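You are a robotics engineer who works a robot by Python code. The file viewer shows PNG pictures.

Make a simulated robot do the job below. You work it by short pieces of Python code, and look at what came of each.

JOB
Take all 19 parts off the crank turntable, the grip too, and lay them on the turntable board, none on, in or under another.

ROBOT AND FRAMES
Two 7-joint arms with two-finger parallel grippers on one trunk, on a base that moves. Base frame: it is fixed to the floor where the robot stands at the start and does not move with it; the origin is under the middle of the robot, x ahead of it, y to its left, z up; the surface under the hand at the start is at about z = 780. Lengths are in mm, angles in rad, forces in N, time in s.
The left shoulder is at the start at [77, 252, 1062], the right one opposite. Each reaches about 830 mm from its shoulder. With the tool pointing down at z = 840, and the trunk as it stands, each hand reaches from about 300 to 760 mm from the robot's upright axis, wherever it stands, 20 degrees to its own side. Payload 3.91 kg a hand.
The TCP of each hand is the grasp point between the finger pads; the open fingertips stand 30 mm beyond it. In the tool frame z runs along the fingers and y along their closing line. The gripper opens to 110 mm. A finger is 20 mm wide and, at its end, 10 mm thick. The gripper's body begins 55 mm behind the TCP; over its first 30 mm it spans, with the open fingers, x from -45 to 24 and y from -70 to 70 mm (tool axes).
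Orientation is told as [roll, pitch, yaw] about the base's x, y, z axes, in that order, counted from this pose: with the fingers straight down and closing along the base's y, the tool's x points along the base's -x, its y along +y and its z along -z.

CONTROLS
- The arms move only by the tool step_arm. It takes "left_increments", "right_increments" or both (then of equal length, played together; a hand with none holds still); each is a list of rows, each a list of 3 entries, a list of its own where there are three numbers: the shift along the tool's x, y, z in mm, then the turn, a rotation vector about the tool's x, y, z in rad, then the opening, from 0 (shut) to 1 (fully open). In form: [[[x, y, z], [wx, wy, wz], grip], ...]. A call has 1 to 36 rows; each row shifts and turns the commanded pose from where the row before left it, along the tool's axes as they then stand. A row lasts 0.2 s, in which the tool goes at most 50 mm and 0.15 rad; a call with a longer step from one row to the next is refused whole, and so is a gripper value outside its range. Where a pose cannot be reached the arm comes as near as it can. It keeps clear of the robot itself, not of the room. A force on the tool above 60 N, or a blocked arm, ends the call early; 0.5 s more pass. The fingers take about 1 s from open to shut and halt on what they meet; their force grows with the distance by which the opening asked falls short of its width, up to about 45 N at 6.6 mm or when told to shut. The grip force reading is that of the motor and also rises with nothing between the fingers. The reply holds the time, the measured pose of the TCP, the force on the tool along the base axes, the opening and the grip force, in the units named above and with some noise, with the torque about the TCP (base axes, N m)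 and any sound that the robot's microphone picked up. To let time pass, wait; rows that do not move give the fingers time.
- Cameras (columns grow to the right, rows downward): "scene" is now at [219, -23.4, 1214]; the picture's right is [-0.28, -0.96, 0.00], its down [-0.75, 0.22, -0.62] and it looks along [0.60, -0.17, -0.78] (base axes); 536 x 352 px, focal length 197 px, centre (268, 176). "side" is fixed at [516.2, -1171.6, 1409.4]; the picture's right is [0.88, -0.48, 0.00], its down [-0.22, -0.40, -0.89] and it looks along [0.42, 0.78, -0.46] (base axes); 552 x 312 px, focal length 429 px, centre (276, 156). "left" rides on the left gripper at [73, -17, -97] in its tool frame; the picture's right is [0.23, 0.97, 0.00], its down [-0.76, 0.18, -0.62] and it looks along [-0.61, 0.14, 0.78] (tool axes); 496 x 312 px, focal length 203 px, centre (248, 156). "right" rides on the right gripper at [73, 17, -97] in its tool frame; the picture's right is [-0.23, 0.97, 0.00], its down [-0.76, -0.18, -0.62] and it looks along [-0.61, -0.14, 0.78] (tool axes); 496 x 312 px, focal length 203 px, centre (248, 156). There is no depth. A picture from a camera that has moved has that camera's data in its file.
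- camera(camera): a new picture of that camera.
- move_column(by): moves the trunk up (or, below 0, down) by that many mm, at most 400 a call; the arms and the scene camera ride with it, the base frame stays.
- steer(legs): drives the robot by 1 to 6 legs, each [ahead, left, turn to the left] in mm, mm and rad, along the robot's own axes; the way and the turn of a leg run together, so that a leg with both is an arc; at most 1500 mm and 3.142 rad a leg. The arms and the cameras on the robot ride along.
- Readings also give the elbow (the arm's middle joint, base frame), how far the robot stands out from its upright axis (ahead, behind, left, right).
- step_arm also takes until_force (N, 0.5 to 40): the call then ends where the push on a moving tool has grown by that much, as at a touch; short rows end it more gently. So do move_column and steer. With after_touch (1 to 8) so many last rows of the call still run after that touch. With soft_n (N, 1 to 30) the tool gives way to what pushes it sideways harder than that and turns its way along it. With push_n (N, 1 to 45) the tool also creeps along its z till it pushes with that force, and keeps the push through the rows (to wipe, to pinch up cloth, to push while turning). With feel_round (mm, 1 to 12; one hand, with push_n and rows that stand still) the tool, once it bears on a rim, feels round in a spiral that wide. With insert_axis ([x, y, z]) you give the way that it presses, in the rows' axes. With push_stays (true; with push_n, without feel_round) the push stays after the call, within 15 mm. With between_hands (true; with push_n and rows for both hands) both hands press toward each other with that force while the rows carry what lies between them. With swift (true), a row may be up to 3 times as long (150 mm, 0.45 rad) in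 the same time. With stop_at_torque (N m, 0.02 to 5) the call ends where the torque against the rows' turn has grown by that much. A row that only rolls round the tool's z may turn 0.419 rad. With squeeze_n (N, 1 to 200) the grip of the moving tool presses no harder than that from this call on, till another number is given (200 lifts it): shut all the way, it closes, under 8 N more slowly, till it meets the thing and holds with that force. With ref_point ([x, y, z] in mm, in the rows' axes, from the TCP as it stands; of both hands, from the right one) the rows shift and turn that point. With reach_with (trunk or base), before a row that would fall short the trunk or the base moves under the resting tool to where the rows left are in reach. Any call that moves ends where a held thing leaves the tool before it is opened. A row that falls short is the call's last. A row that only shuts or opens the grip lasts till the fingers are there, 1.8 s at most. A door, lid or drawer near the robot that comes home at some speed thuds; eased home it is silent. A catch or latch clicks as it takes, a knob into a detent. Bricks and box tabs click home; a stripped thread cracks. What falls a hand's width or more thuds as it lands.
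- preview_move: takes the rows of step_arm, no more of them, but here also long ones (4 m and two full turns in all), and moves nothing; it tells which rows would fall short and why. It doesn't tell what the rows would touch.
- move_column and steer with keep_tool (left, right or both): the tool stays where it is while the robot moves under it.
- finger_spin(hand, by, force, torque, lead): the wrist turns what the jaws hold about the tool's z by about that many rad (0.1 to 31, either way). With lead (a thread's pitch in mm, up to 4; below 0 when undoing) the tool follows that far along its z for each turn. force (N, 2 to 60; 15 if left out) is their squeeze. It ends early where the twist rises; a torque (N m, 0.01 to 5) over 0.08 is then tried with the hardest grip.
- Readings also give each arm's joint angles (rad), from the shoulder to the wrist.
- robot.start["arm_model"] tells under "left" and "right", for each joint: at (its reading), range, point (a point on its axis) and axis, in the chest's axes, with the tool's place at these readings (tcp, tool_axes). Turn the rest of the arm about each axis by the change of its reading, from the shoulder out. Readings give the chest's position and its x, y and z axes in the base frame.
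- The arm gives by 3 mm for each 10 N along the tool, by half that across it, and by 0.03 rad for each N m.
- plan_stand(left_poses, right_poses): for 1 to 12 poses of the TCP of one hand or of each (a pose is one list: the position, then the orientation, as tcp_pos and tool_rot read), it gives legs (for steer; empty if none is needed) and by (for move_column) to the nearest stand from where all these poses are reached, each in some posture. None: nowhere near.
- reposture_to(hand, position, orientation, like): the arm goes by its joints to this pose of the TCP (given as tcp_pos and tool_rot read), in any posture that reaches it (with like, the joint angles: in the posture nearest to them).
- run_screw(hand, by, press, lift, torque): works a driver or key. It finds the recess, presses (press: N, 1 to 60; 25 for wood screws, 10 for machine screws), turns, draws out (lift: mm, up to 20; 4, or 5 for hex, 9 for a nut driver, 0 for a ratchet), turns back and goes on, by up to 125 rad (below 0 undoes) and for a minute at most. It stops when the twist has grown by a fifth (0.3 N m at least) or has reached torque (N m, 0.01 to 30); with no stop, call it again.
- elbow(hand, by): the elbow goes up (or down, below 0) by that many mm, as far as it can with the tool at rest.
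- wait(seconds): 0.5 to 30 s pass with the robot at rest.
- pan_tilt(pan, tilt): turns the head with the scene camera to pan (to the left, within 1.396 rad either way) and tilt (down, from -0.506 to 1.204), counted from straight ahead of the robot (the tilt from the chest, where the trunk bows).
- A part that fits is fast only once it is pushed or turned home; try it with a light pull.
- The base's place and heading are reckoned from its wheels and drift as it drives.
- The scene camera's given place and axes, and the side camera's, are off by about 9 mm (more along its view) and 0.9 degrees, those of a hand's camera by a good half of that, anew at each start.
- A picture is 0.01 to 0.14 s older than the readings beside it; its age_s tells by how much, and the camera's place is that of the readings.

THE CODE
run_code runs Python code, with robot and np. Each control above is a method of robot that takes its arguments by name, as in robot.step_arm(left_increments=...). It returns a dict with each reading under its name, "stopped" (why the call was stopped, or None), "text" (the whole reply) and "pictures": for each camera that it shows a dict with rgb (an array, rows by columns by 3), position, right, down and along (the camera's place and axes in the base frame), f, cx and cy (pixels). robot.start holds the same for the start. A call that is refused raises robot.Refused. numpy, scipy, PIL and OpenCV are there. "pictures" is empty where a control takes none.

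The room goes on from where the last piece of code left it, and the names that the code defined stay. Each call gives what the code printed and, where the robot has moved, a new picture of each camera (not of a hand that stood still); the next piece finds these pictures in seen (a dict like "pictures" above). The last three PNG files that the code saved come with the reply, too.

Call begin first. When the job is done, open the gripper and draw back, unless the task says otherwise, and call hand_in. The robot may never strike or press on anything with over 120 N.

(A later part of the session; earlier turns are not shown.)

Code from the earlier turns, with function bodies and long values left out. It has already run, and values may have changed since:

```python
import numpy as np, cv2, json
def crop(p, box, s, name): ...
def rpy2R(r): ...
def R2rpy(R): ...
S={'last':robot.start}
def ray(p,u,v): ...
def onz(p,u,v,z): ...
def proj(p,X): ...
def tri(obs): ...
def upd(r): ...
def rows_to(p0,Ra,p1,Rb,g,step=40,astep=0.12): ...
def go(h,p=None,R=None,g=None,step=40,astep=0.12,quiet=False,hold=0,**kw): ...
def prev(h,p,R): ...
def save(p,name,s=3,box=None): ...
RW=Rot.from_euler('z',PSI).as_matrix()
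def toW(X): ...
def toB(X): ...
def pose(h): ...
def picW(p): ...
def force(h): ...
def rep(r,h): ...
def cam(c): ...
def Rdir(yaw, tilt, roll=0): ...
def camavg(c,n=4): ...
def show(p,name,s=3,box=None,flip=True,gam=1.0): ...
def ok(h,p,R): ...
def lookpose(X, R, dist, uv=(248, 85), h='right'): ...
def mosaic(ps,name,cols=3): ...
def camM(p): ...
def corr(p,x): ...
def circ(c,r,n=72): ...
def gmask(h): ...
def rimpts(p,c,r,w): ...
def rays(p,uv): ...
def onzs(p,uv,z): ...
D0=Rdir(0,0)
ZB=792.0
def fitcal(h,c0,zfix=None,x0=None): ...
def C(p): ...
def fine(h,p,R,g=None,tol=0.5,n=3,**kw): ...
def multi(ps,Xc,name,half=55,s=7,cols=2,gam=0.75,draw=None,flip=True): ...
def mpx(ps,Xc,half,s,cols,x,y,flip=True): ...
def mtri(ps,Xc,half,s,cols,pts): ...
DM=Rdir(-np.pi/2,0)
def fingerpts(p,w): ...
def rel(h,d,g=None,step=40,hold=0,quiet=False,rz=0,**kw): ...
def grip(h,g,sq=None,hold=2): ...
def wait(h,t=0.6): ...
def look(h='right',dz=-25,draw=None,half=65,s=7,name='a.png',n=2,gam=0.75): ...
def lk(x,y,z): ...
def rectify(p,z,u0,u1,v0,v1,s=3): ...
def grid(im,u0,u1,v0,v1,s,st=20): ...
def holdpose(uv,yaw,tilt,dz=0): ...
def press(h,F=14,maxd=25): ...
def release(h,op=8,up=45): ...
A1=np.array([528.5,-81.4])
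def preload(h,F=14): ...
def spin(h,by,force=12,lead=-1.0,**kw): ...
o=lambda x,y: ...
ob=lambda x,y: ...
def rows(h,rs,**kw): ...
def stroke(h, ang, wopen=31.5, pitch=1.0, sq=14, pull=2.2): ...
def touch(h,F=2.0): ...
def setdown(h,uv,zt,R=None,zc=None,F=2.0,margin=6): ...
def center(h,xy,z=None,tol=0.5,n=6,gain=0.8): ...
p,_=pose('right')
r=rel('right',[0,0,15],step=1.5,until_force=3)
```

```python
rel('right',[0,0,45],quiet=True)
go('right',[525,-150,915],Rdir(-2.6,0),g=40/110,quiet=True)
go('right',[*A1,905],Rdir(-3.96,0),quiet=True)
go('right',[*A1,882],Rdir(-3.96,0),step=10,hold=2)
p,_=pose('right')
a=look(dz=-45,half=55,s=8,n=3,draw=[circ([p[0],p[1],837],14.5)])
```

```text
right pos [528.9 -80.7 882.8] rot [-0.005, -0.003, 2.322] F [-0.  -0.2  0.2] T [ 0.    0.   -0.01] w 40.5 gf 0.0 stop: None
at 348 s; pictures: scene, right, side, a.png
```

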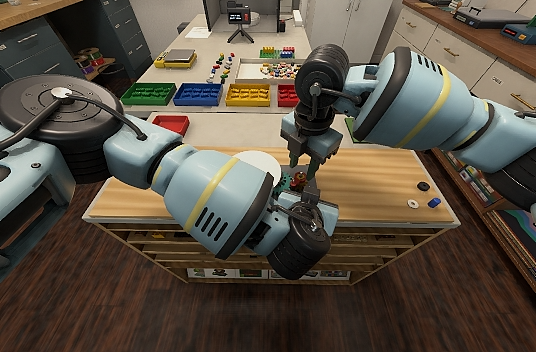

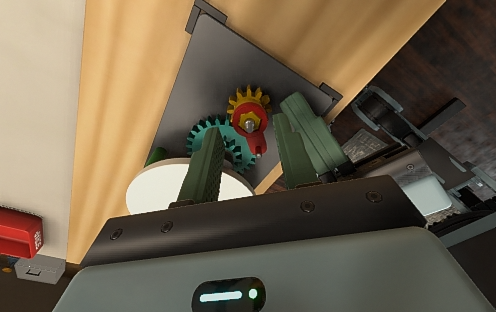

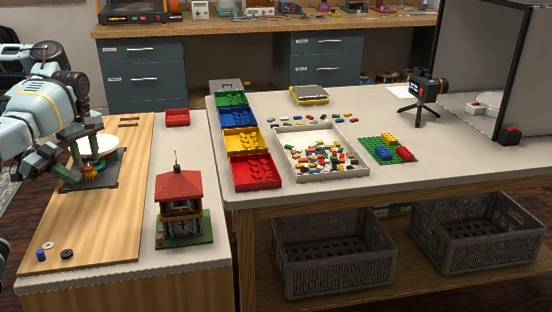

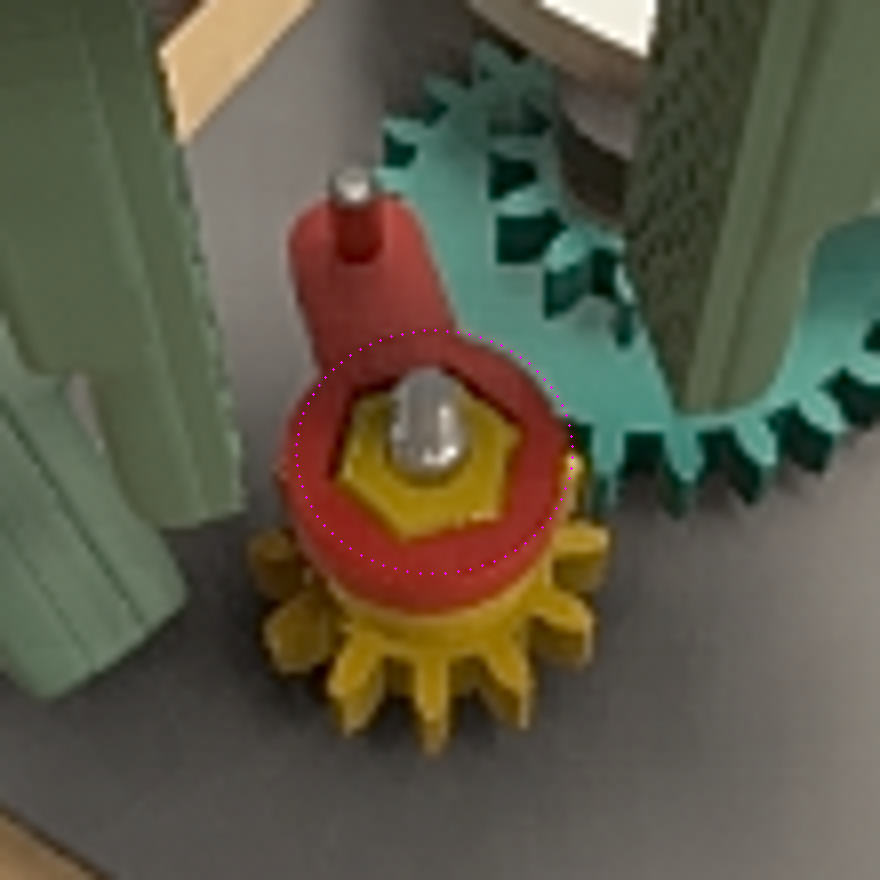

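```python
c=lk(427,458,837); print(c)
grip('right',35.5/110)
center('right',c[:2],870,tol=0.7)
r=rel('right',[0,0,-9.5],step=2,until_force=4)
grip('right',0,20); wait('right')
r=rel('right',[0,0,9],step=0.8,until_force=4)
wait('right')
a=look(dz=-35,half=55,s=8,n=3)
```

```text
[528.94 -82.39 837.  ]
right pos [529.4 -81.6 883.7] rot [-0.005, -0.003, 2.322] F [-0.  -0.3  0.5] T [0.03 0.02 0.02] w 37.6 gf 0.0 stop: None 
right pos [529.6 -82.5 870.2] rot [0.0, -0.006, 2.322] F [-0.2  0.  -0.2] T [-0.01 -0.    0.  ] w 35.1 gf 0.1 stop: None 
right pos [530.6 -82.3 862.4] rot [0.0, -0.006, 2.322] F [-0.2 -0.1 -0.3] T [-0.01 -0.   -0.01] w 35.1 gf 0.1 stop: None 
right pos [530.8 -82.4 862.8] rot [0.003, -0.007, 2.321] F [-0.2  0.1  0.2] T [ 0.    0.   -0.02] w 30.8 gf 16.7 stop: None 
right pos [530.9 -82.5 862.7] rot [0.003, -0.007, 2.321] F [-0.3 -1.3 -0.2] T [-0.   -0.02  0.06] w 30.8 gf 16.8 stop: None 
right pos [530.6 -81.8 869.6] rot [0.003, -0.007, 2.321] F [-0.5  0.4 -0.6] T [ 0.    0.02 -0.01] w 30.8 gf 16.9 stop: None 
right pos [530.6 -81.8 869.5] rot [0.003, -0.007, 2.321] F [ 0.5  0.1 -0.3] T [ 0.03 -0.02  0.  ] w 30.8 gf 16.4 stop: None
at 358 s; pictures: scene, right, side, a.png
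```

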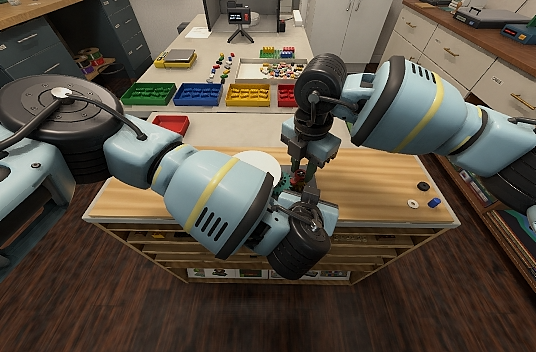

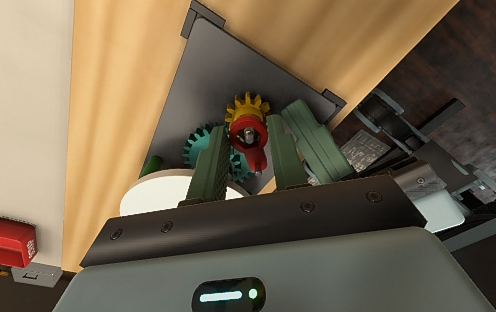

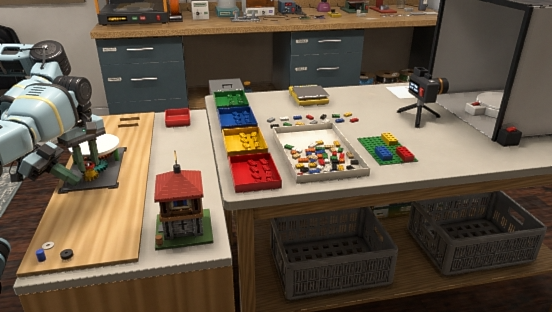

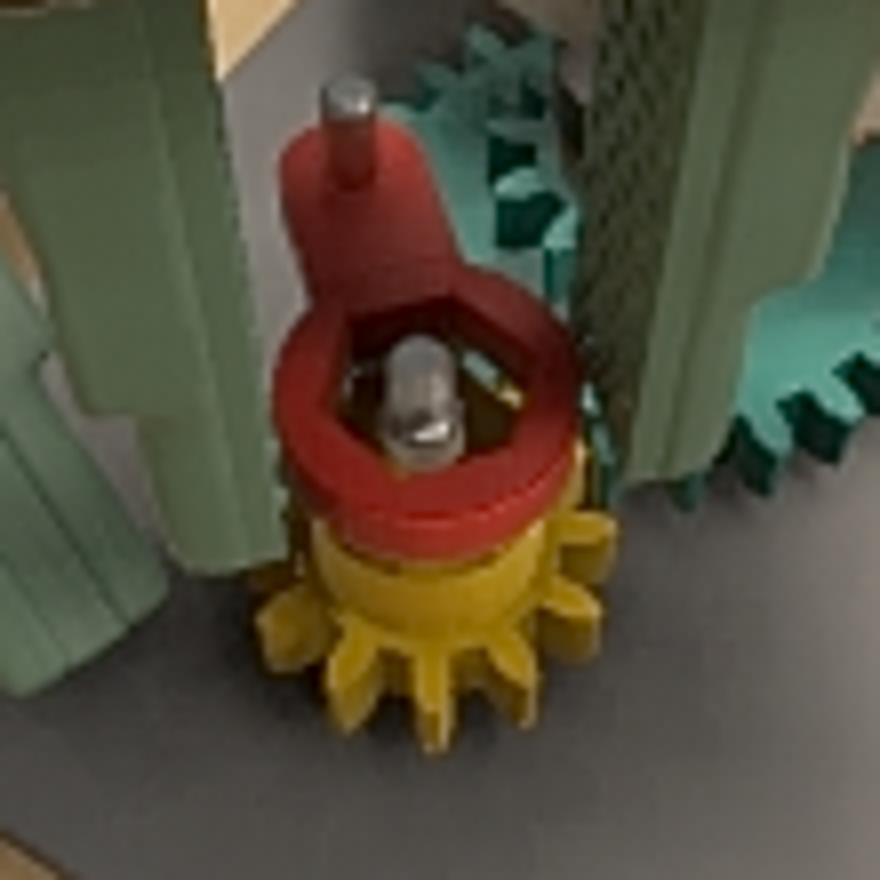

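```python
r=rel('right',[0,0,20],step=2,until_force=3)
assert not r['stopped']
rel('right',[0,0,20],quiet=True)
go('right',[520,-200,910],Rdir(-2.7,0),quiet=True)
setdown('right',(476,-278),ZB+34,DM)
a=look(name='b.png')
release('right')
a=look(dz=-60)
```

```text
right pos [529.3 -82.1 889.6] rot [0.002, -0.007, 2.321] F [ 0.2 -0.2  0.3] T [0.02 0.04 0.  ] w 30.8 gf 16.5 stop: None 
right pos [ 476.1 -277.8  831.3] rot [0.0, 0.0, -1.569] F [-0.5 -0.6  0.4] T [-0.01 -0.   -0.03] w 30.8 gf 16.4 stop: None 
right pos [ 476.3 -277.3  823. ] rot [-0.0, -0.002, -1.569] F [-0.8 -0.3  0.6] T [-0.01  0.01  0.02] w 30.8 gf 17.1 stop: stopped in row 13 (right hand): the force on the tool changed by as much as was asked; the commanded pose now lies on the row's line, as far along as the tool got 
right pos [ 476.3 -277.3  823. ] rot [-0.0, -0.002, -1.569] F [-0.3  0.3  0.1] T [ 0.02 -0.02  0.03] w 30.8 gf 16.6 stop: None 
right pos [ 476.2 -277.5  823. ] rot [-0.0, -0.002, -1.569] F [ 0.3  0.2 -0.6] T [ 0.02 -0.04 -0.01] w 39.0 gf 0.0 stop: None 
right pos [ 476.1 -277.6  868.1] rot [-0.0, -0.002, -1.569] F [-0.   0.7  0. ] T [ 0.01  0.02 -0.01] w 39.0 gf 0.2 stop: None
at 374 s; pictures: scene, right, side, b.png, a.png
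```

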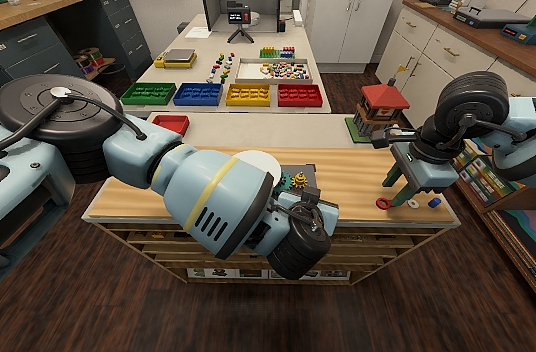

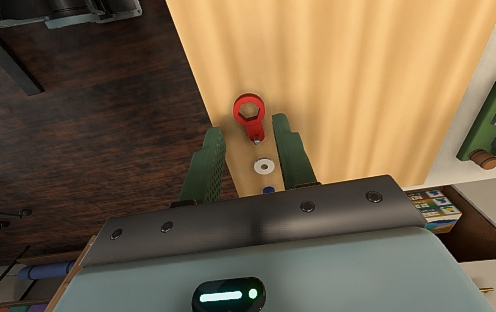

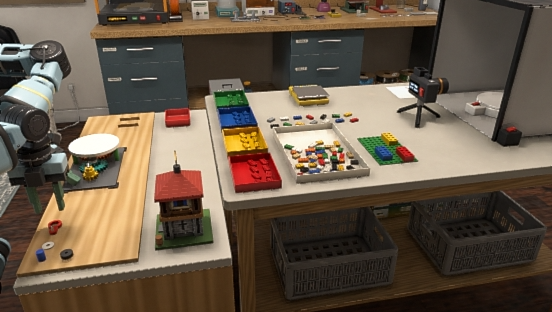

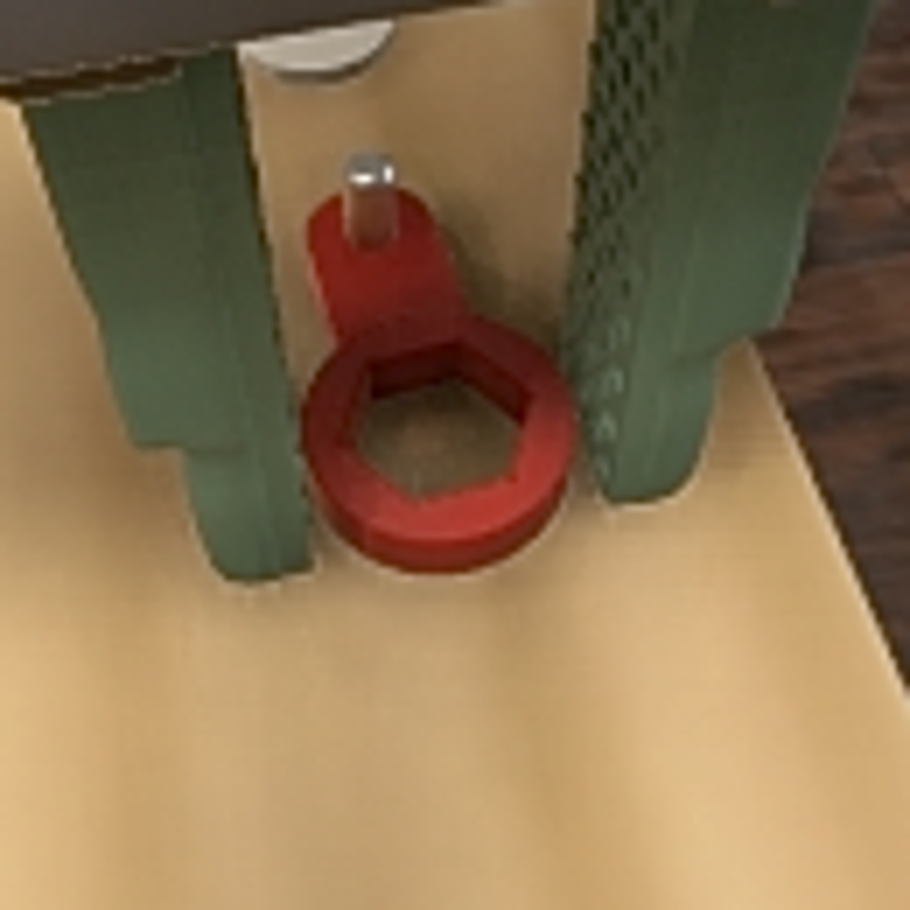

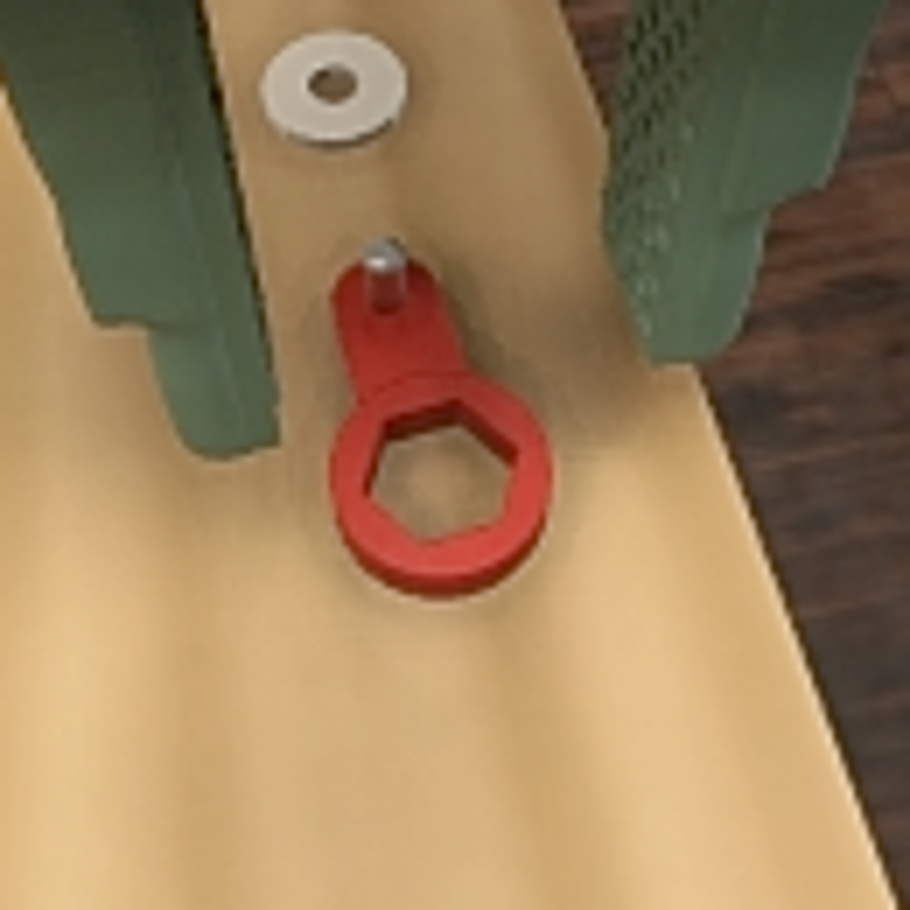

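```python
rel('left',[0,0,10],step=4,quiet=True)
rel('left',[-45,15,0],step=15,quiet=True)
grip('left',1)
go('left',[430,-45,832],Rdir(-0.2,0.95),step=15,hold=2)
b=camavg('left',5)
multi([b],[528,-30,825],'b.png',half=110,s=6,cols=1,gam=0.55)
go('left',[415,-30,900],Rdir(-0.2,0.8),quiet=True)
go('left',[450,200,980],D0)
rel('right',[0,0,45],quiet=True)
go('right',[*A1,910],DM,g=36/110,quiet=True)
go('right',[*A1,880],DM,step=10,hold=2)
p,_=pose('right')
a=look(dz=-50,half=55,s=8,n=3,draw=[circ([p[0],p[1],829],13)])
```

```text
left pos [431.7 -85.3 835.5] rot [-0.008, -0.989, -0.345] F [-0.3 -1.5  0.6] T [ 0.02 -0.03  0.  ] w 109.5 gf 0.0 stop: None 
left pos [429.8 -44.1 830.8] rot [-0.005, -0.947, -0.2] F [-0.5 -0.2 -0.1] T [ 0.   -0.01  0.01] w 109.5 gf 0.2 stop: None 
left pos [452.6 198.6 982.4] rot [-0.001, 0.005, -0.002] F [-0.   0.7 -0.1] T [ 0.01 -0.01  0.  ] w 109.5 gf 0.1 stop: None 
right pos [526.8 -82.1 876.8] rot [0.002, -0.002, -1.568] F [-0.   0.5  0.4] T [0.02 0.01 0.02] w 35.7 gf 0.1 stop: None
at 385 s; pictures: scene, right, left, side, b.png, a.png
```

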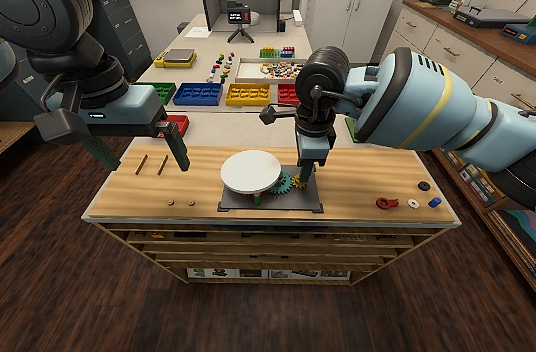

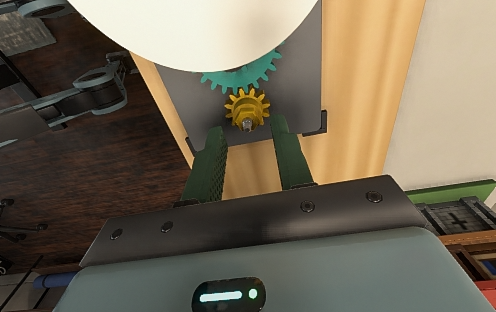

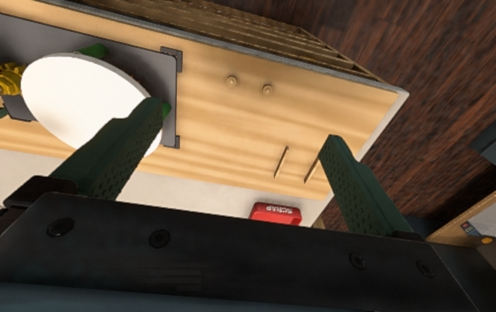

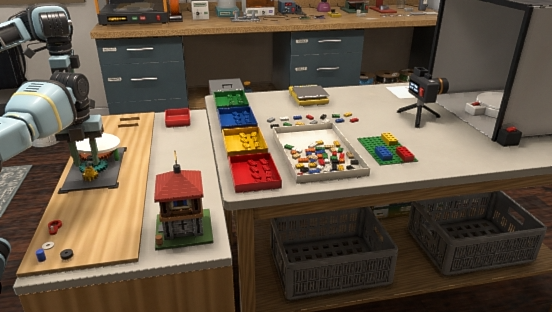

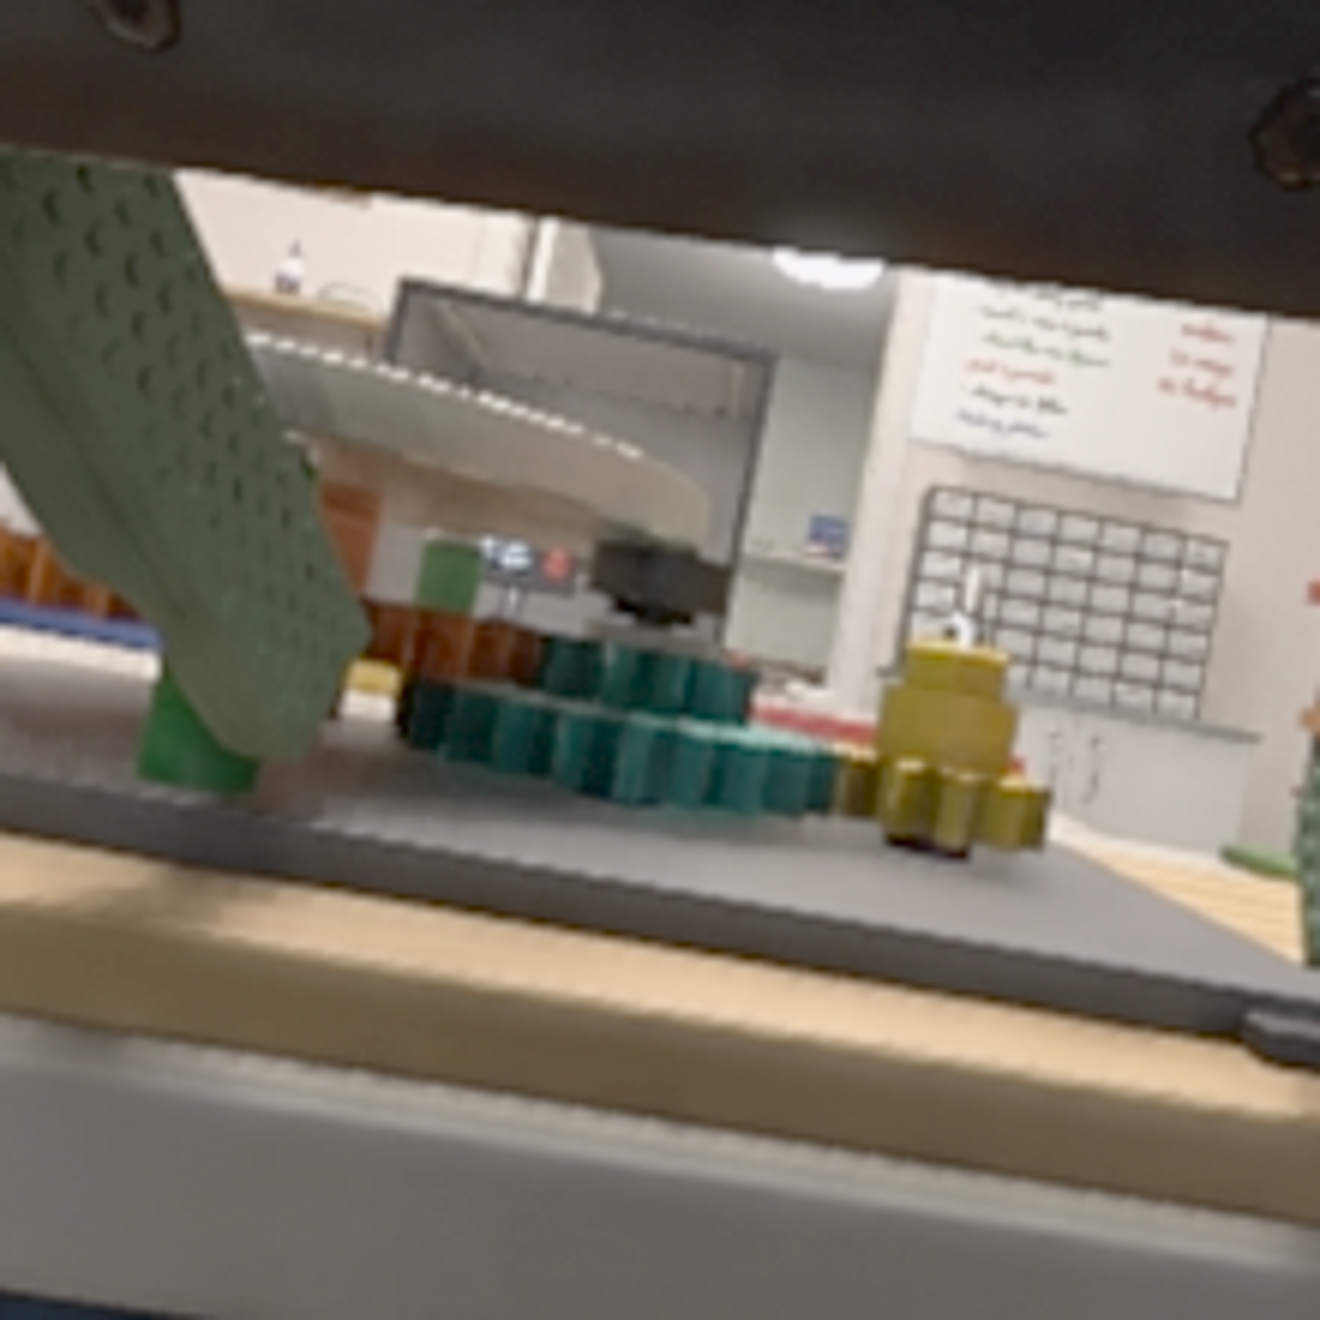

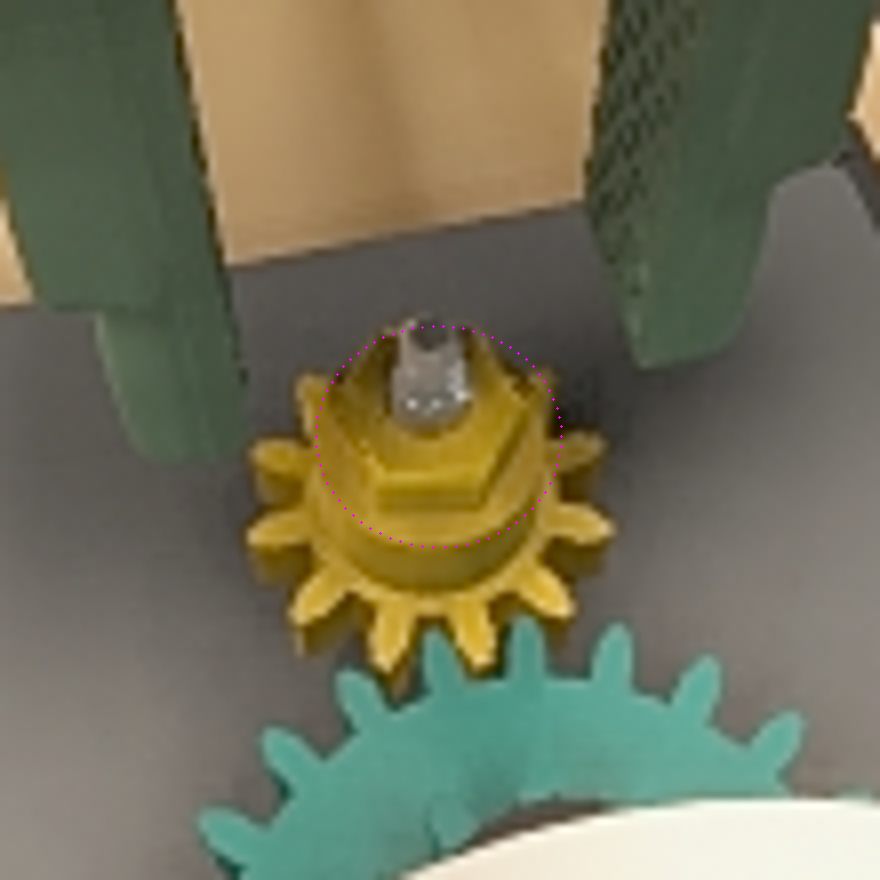

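```python
c=lk(428,437,829); print(c)
center('right',[527.9,-82],860,tol=0.7)
r=rel('right',[0,0,-10],step=2.5,until_force=4)
grip('right',0,15); wait('right')
def draw_up(h,d,step=1.5,F=3.0,chunk=12):
    done=0
    while done<d:
        dd=min(chunk,d-done)
        r=rel(h,[0,0,dd],step=step,until_force=F); done+=dd
        if r['stopped']: return False
    return True
okk=draw_up('right',54)
a=look(dz=-35,half=55,s=8,n=3)
```

```text
[528.03 -81.72 829.  ]
right pos [527.6 -82.4 859.5] rot [0.002, -0.001, -1.568] F [-0.7 -0.7  0.4] T [-0.01  0.01  0.  ] w 35.7 gf 0.0 stop: None 
right pos [527.1 -80.9 851.4] rot [0.002, -0.001, -1.568] F [-0.4  1.1 -0.2] T [-0.01  0.01  0.03] w 35.7 gf 0.1 stop: None 
right pos [527.7 -83.  851.4] rot [-0.006, 0.006, -1.575] F [-0.5 -0.9 -0.8] T [-0.    0.01  0.02] w 23.7 gf 12.1 stop: None 
right pos [527.7 -83.  851.4] rot [-0.006, 0.006, -1.575] F [ 0.2 -0.3  0.1] T [0.03 0.03 0.02] w 23.7 gf 12.0 stop: None 
right pos [528.8 -82.  861.8] rot [-0.006, 0.006, -1.575] F [ 1.4  0.5 -0.1] T [-0.03  0.01  0.02] w 23.7 gf 12.5 stop: None 
right pos [528.1 -81.4 873.9] rot [-0.006, 0.006, -1.575] F [ 0.7  0.2 -0.1] T [ 0.03 -0.01 -0.02] w 23.7 gf 12.5 stop: None 
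right pos [527.  -81.7 885.8] rot [-0.006, 0.006, -1.575] F [-0.1 -0.9 -0.6] T [-0.01  0.02 -0.01] w 23.7 gf 12.9 stop: None 
right pos [527.2 -83.7 899.1] rot [-0.006, 0.006, -1.575] F [0.1 0.1 0. ] T [-0.    0.01  0.02] w 23.7 gf 12.2 stop: None 
right pos [527.9 -82.3 905.1] rot [-0.006, 0.006, -1.575] F [ 0.6 -0.5 -0.6] T [ 0.01 -0.03 -0.01] w 23.7 gf 12.4 stop: None
at 402 s; pictures: scene, right, side, a.png
```

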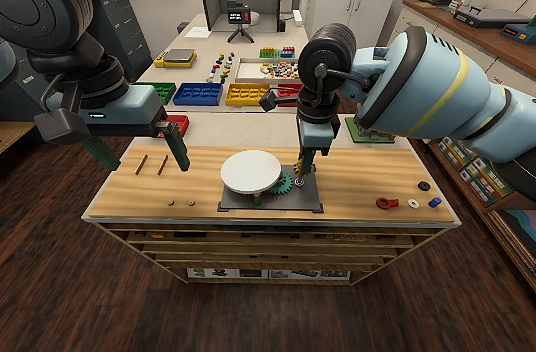

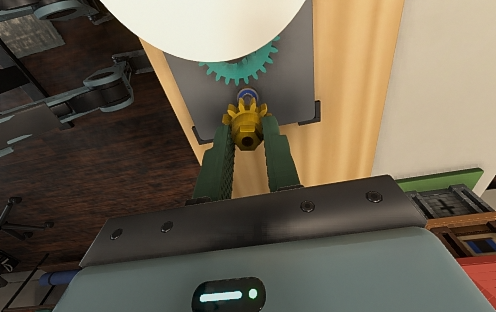

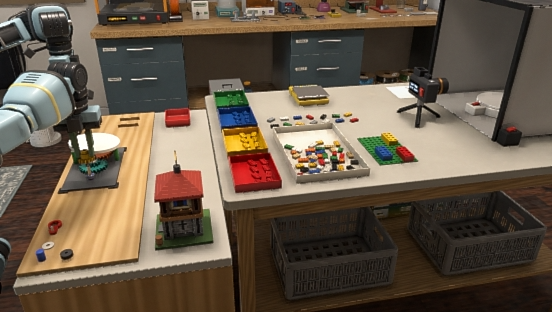

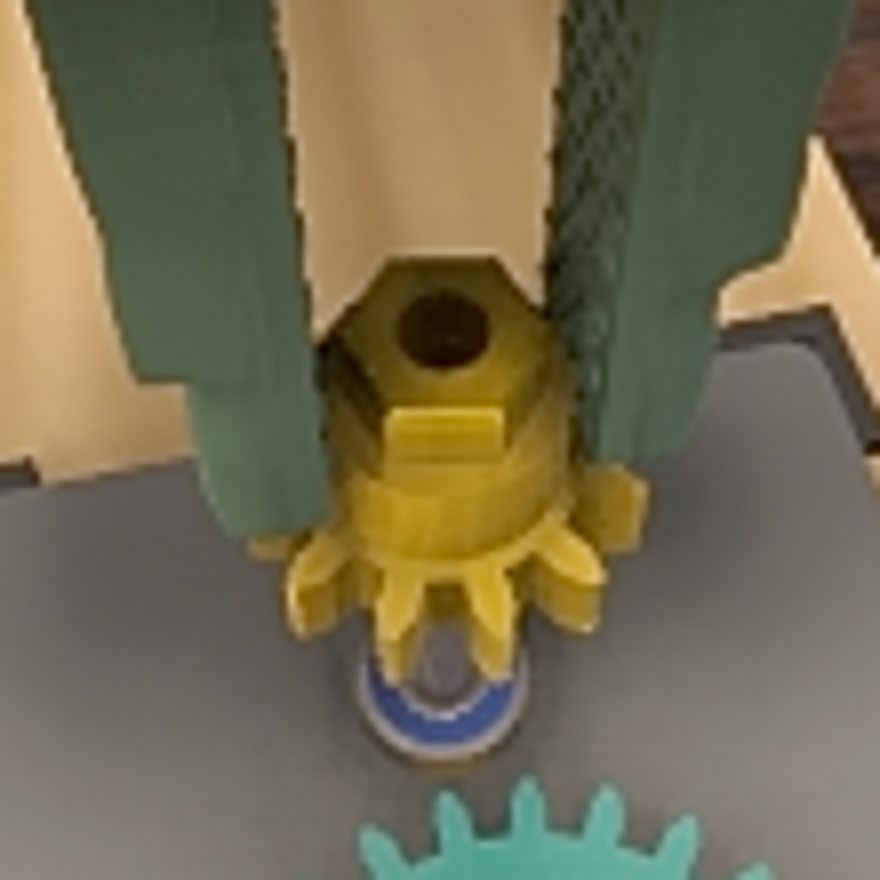

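```python
rel('right',[0,0,10],quiet=True)
setdown('right',(476,-215),ZB+46,DM)
release('right',up=60)
a=look(dz=-70,name='b.png')
go('right',[500,-150,910],DM,g=1,quiet=True)
V=[]
CC=np.array([528,-81,810.])
for yaw,tilt,dist,uv in [(0.9,0.55,170,(255,125)),(0.3,0.6,170,(255,125))]:
    R=Rdir(yaw,tilt); p=lookpose(CC,R,dist,uv); print(p)
    if yaw==0.9: go('right',[490,-150,920],Rdir(0,0.3),quiet=True)
    if ok('right',p,R):
        go('right',p,R,hold=2,step=25); V.append(camavg('right',4))
multi(V,CC+[0,0,10],'a.png',half=42,s=9)
```

```text
right pos [ 474.6 -214.4  844.9] rot [0.0, -0.002, -1.567] F [ 0.  -0.1  0.7] T [0.01 0.   0.02] w 23.7 gf 11.8 stop: None 
right pos [ 474.3 -213.5  840.1] rot [0.0, -0.003, -1.567] F [0.6 0.1 0. ] T [ 0.01 -0.01  0.03] w 23.7 gf 11.9 stop: stopped in row 10 (right hand): the force on the tool changed by as much as was asked; the commanded pose now lies on the row's line, as far along as the tool got 
right pos [ 474.3 -213.3  840.1] rot [0.0, -0.003, -1.567] F [0.1 0.1 0. ] T [-0.   -0.02 -0.02] w 23.7 gf 12.4 stop: None 
right pos [ 473.7 -213.2  840.1] rot [0.0, -0.002, -1.575] F [ 0.5 -0.7 -0.5] T [-0.03  0.   -0.02] w 31.6 gf 0.0 stop: None 
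right pos [ 475.4 -214.3  900. ] rot [0.0, 0.0, -1.575] F [-0.2  0.6  0.4] T [-0.01 -0.    0.02] w 31.6 gf 0.0 stop: None 
[ 508.65 -111.36  846.7 ]
right pos [ 508.2 -110.2  845.1] rot [0.005, -0.552, 0.896] F [-0.2 -0.2 -0.2] T [-0.04 -0.02  0.01] w 109.8 gf 0.0 stop: None 
[493.18 -95.66 844.86]
right pos [492.5 -96.1 846. ] rot [-0.004, -0.601, 0.3] F [-1.   0.4  0.1] T [ 0.02 -0.02  0.01] w 109.8 gf 0.1 stop: None
at 419 s; pictures: scene, right, side, b.png, a.png
```

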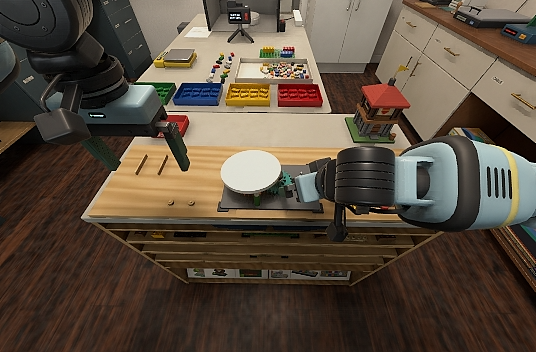

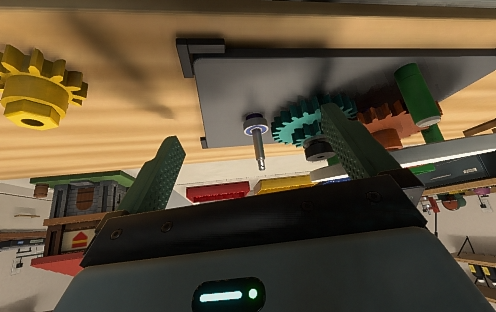

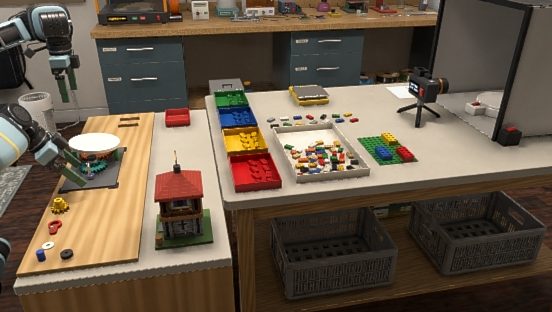

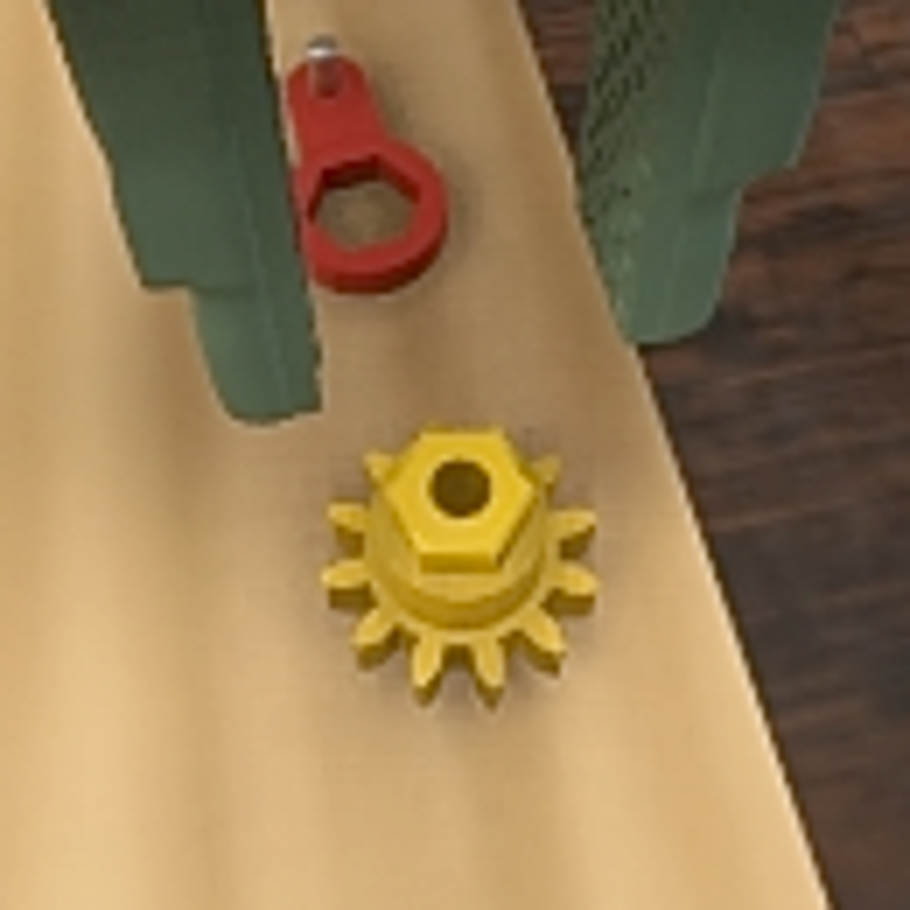

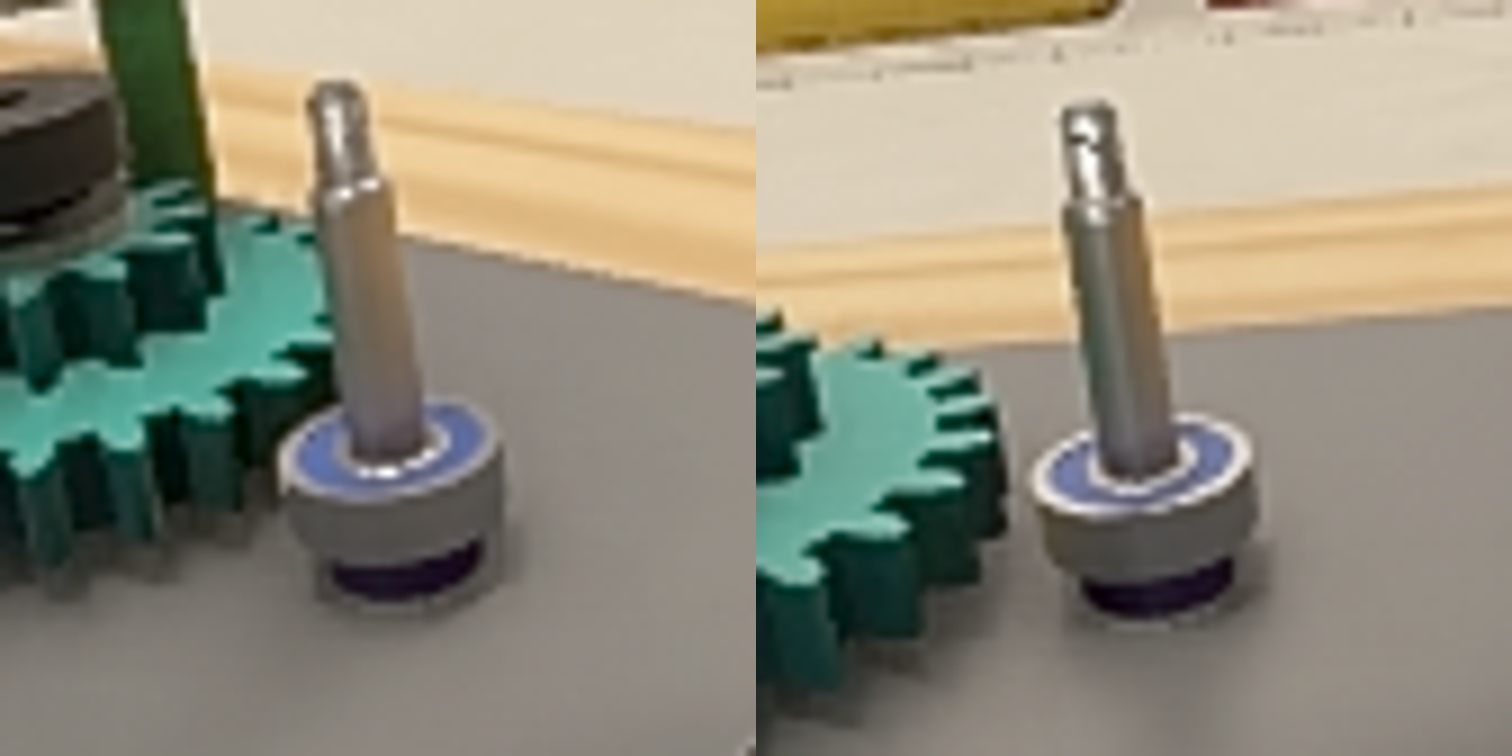

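```python
print('bear',mtri(V,CC+[0,0,10],42,9,2,[(388,450),(1142,463)]))
print('tip',mtri(V,CC+[0,0,10],42,9,2,[(335,88),(1087,107)]))
rel('right',[-15,-15,60],step=20,quiet=True)
go('right',[510,-110,915],Rdir(-0.3,0),g=32/110,quiet=True)
go('right',[*A1,905],DM,quiet=True)
go('right',[*A1,858],DM,step=10,hold=2)
p,_=pose('right')
a=look(dz=-42,half=55,s=8,n=3,draw=[circ([p[0],p[1],812.5],11)])
```

```text
bear (array([528.56, -80.75, 811.55]), [array([-0. , -0.5]), array([0.2, 0.5])])
tip (array([528.77, -80.38, 848.38]), [array([-0.1, -0.9]), array([0.2, 0.8])])
right pos [528.8 -80.1 857.8] rot [-0.003, -0.001, -1.571] F [ 0.3 -0.   0.2] T [-0.   -0.03  0.01] w 31.8 gf 0.1 stop: None
at 427 s; pictures: scene, right, side, a.png
```

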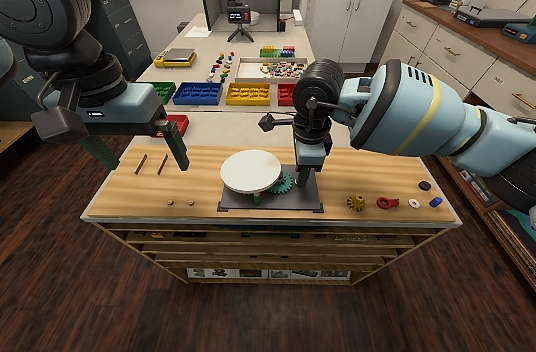

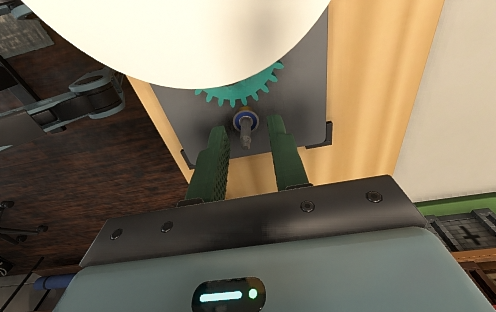

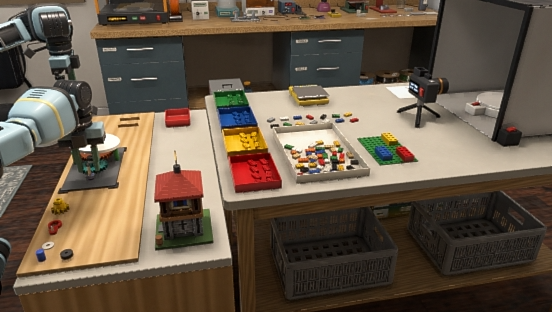

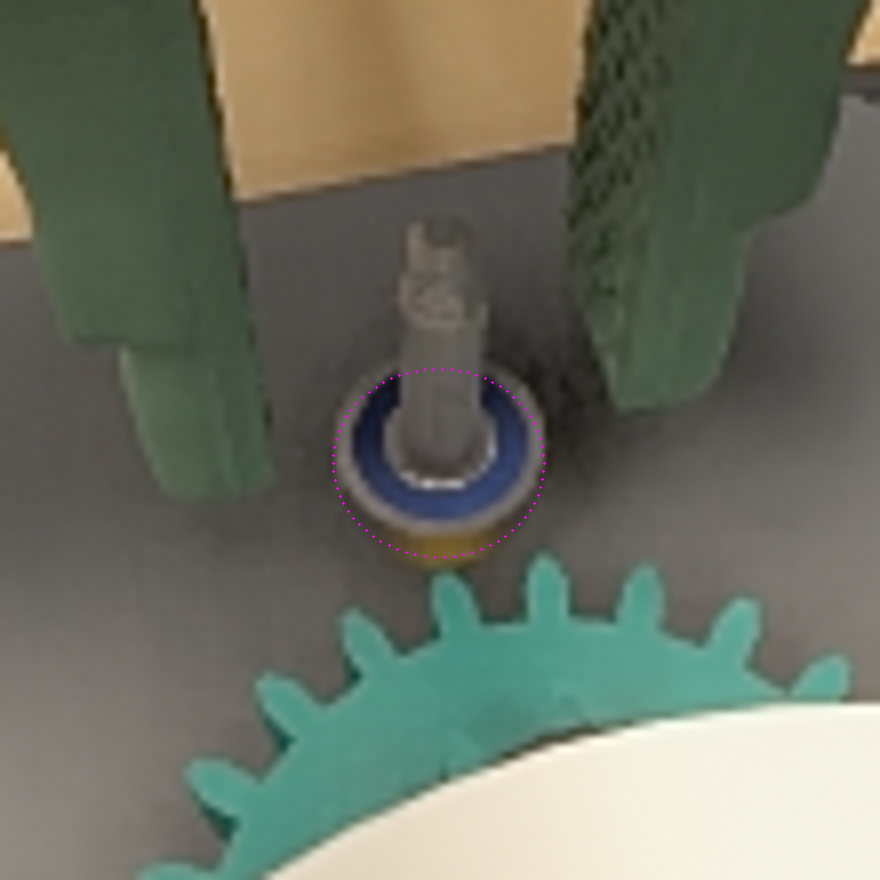

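```python
c=lk(440,440,811.5); print(c)
center('right',c[:2],842,tol=0.7)
r=rel('right',[0,0,835-pose('right')[0][2]],step=2,until_force=4,hold=1)
grip('right',0,15); wait('right')
okk=draw_up('right',54)
a=look(dz=-35,half=55,s=8,n=3)
```

```text
[528.04 -82.87 811.5 ]
right pos [527.3 -82.9 842.7] rot [-0.002, -0.001, -1.573] F [ 0.2  0.7 -0.2] T [ 0.01 -0.02 -0.01] w 31.8 gf 0.0 stop: None 
right pos [526.6 -81.8 834.9] rot [-0.002, -0.001, -1.573] F [ 0.2  0.5 -0.7] T [ 0.02  0.03 -0.01] w 31.8 gf 0.0 stop: None 
right pos [528.2 -85.2 835.2] rot [0.004, 0.006, -1.565] F [ 0.6 -0.1 -0.6] T [-0.01  0.02  0.01] w 21.1 gf 12.2 stop: None 
right pos [528.2 -85.2 835.2] rot [0.004, 0.006, -1.565] F [-0.1  0.4 -0.6] T [0.02 0.01 0.02] w 21.1 gf 12.5 stop: None 
right pos [526.9 -83.3 841.6] rot [0.006, -0.002, -1.567] F [-0.2 -3.4  1.3] T [-0.06  0.   -0.01] w 21.0 gf 13.0 stop: stopped in row 6 (right hand): the force on the tool changed by as much as was asked; the commanded pose now lies on the row's line, as far along as the tool got
at 436 s; pictures: scene, right, side, a.png
```

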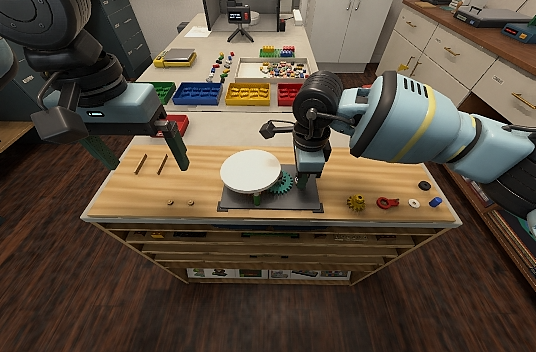

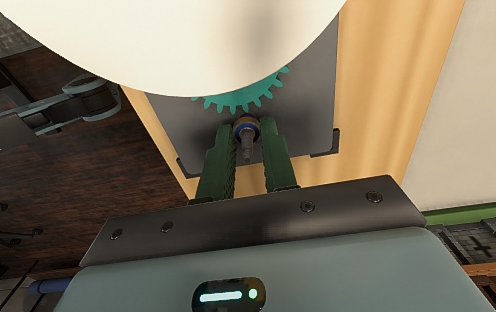

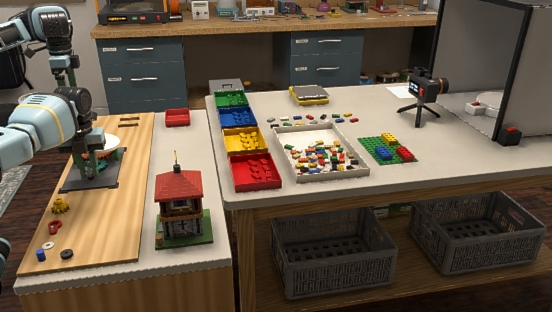

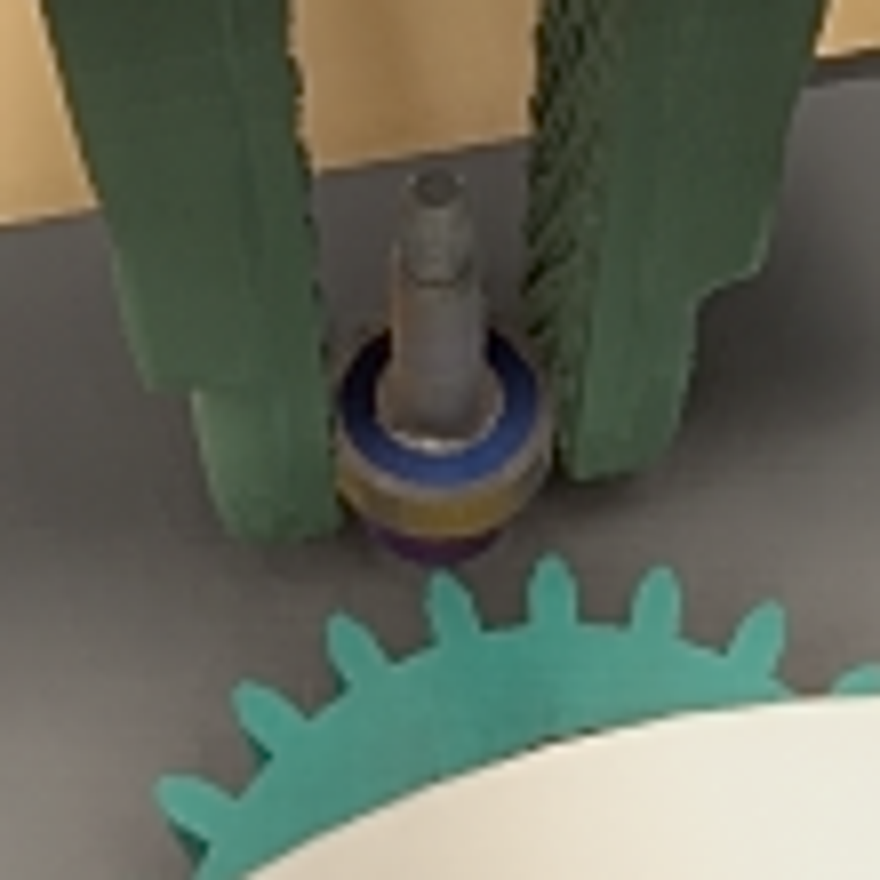

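```python
def draw_up(h,d,step=3.0,Fz=3.5,verbose=False):
    z0=pose(h)[0][2]; log=[]
    upd(robot.wait(seconds=0.5)); f=RW.T@np.array(S['last'][h+'_mean force'])
    for i in range(int(d/step*1.6)+3):
        if pose(h)[0][2]-z0>=d: break
        lat=np.where(abs(f[:2])>0.9,np.clip(f[:2]*0.17,-1,1),0)
        r=rel(h,[lat[0],lat[1],step],step=step/2+.3,hold=2,quiet=True)
        f=RW.T@np.array(S['last'][h+'_mean force']); log.append(f.round(1).tolist())
        snd=[l for l in r['text'].split('\n') if 'heard' in l]
        if snd: print(snd)
        if r['stopped'] or f[2]<-Fz:
            print('halt',log); rep(r,h); return False
    print('max lat',np.abs(np.array(log))[:,:2].max(),'min fz',np.array(log)[:,2].min()); rep({'text':''},h)
    return True
okk=draw_up('right',48)
a=look(dz=-35,half=55,s=8,n=3)
```

```text
max lat 1.4 min fz -0.4
right pos [526.5 -83.1 891.9] rot [0.005, 0.003, -1.566] F [-0.7  0.1 -0.7] T [ 0.02 -0.02  0.03] w 21.0 gf 13.2 stop: None
at 452 s; pictures: scene, right, side, a.png
```

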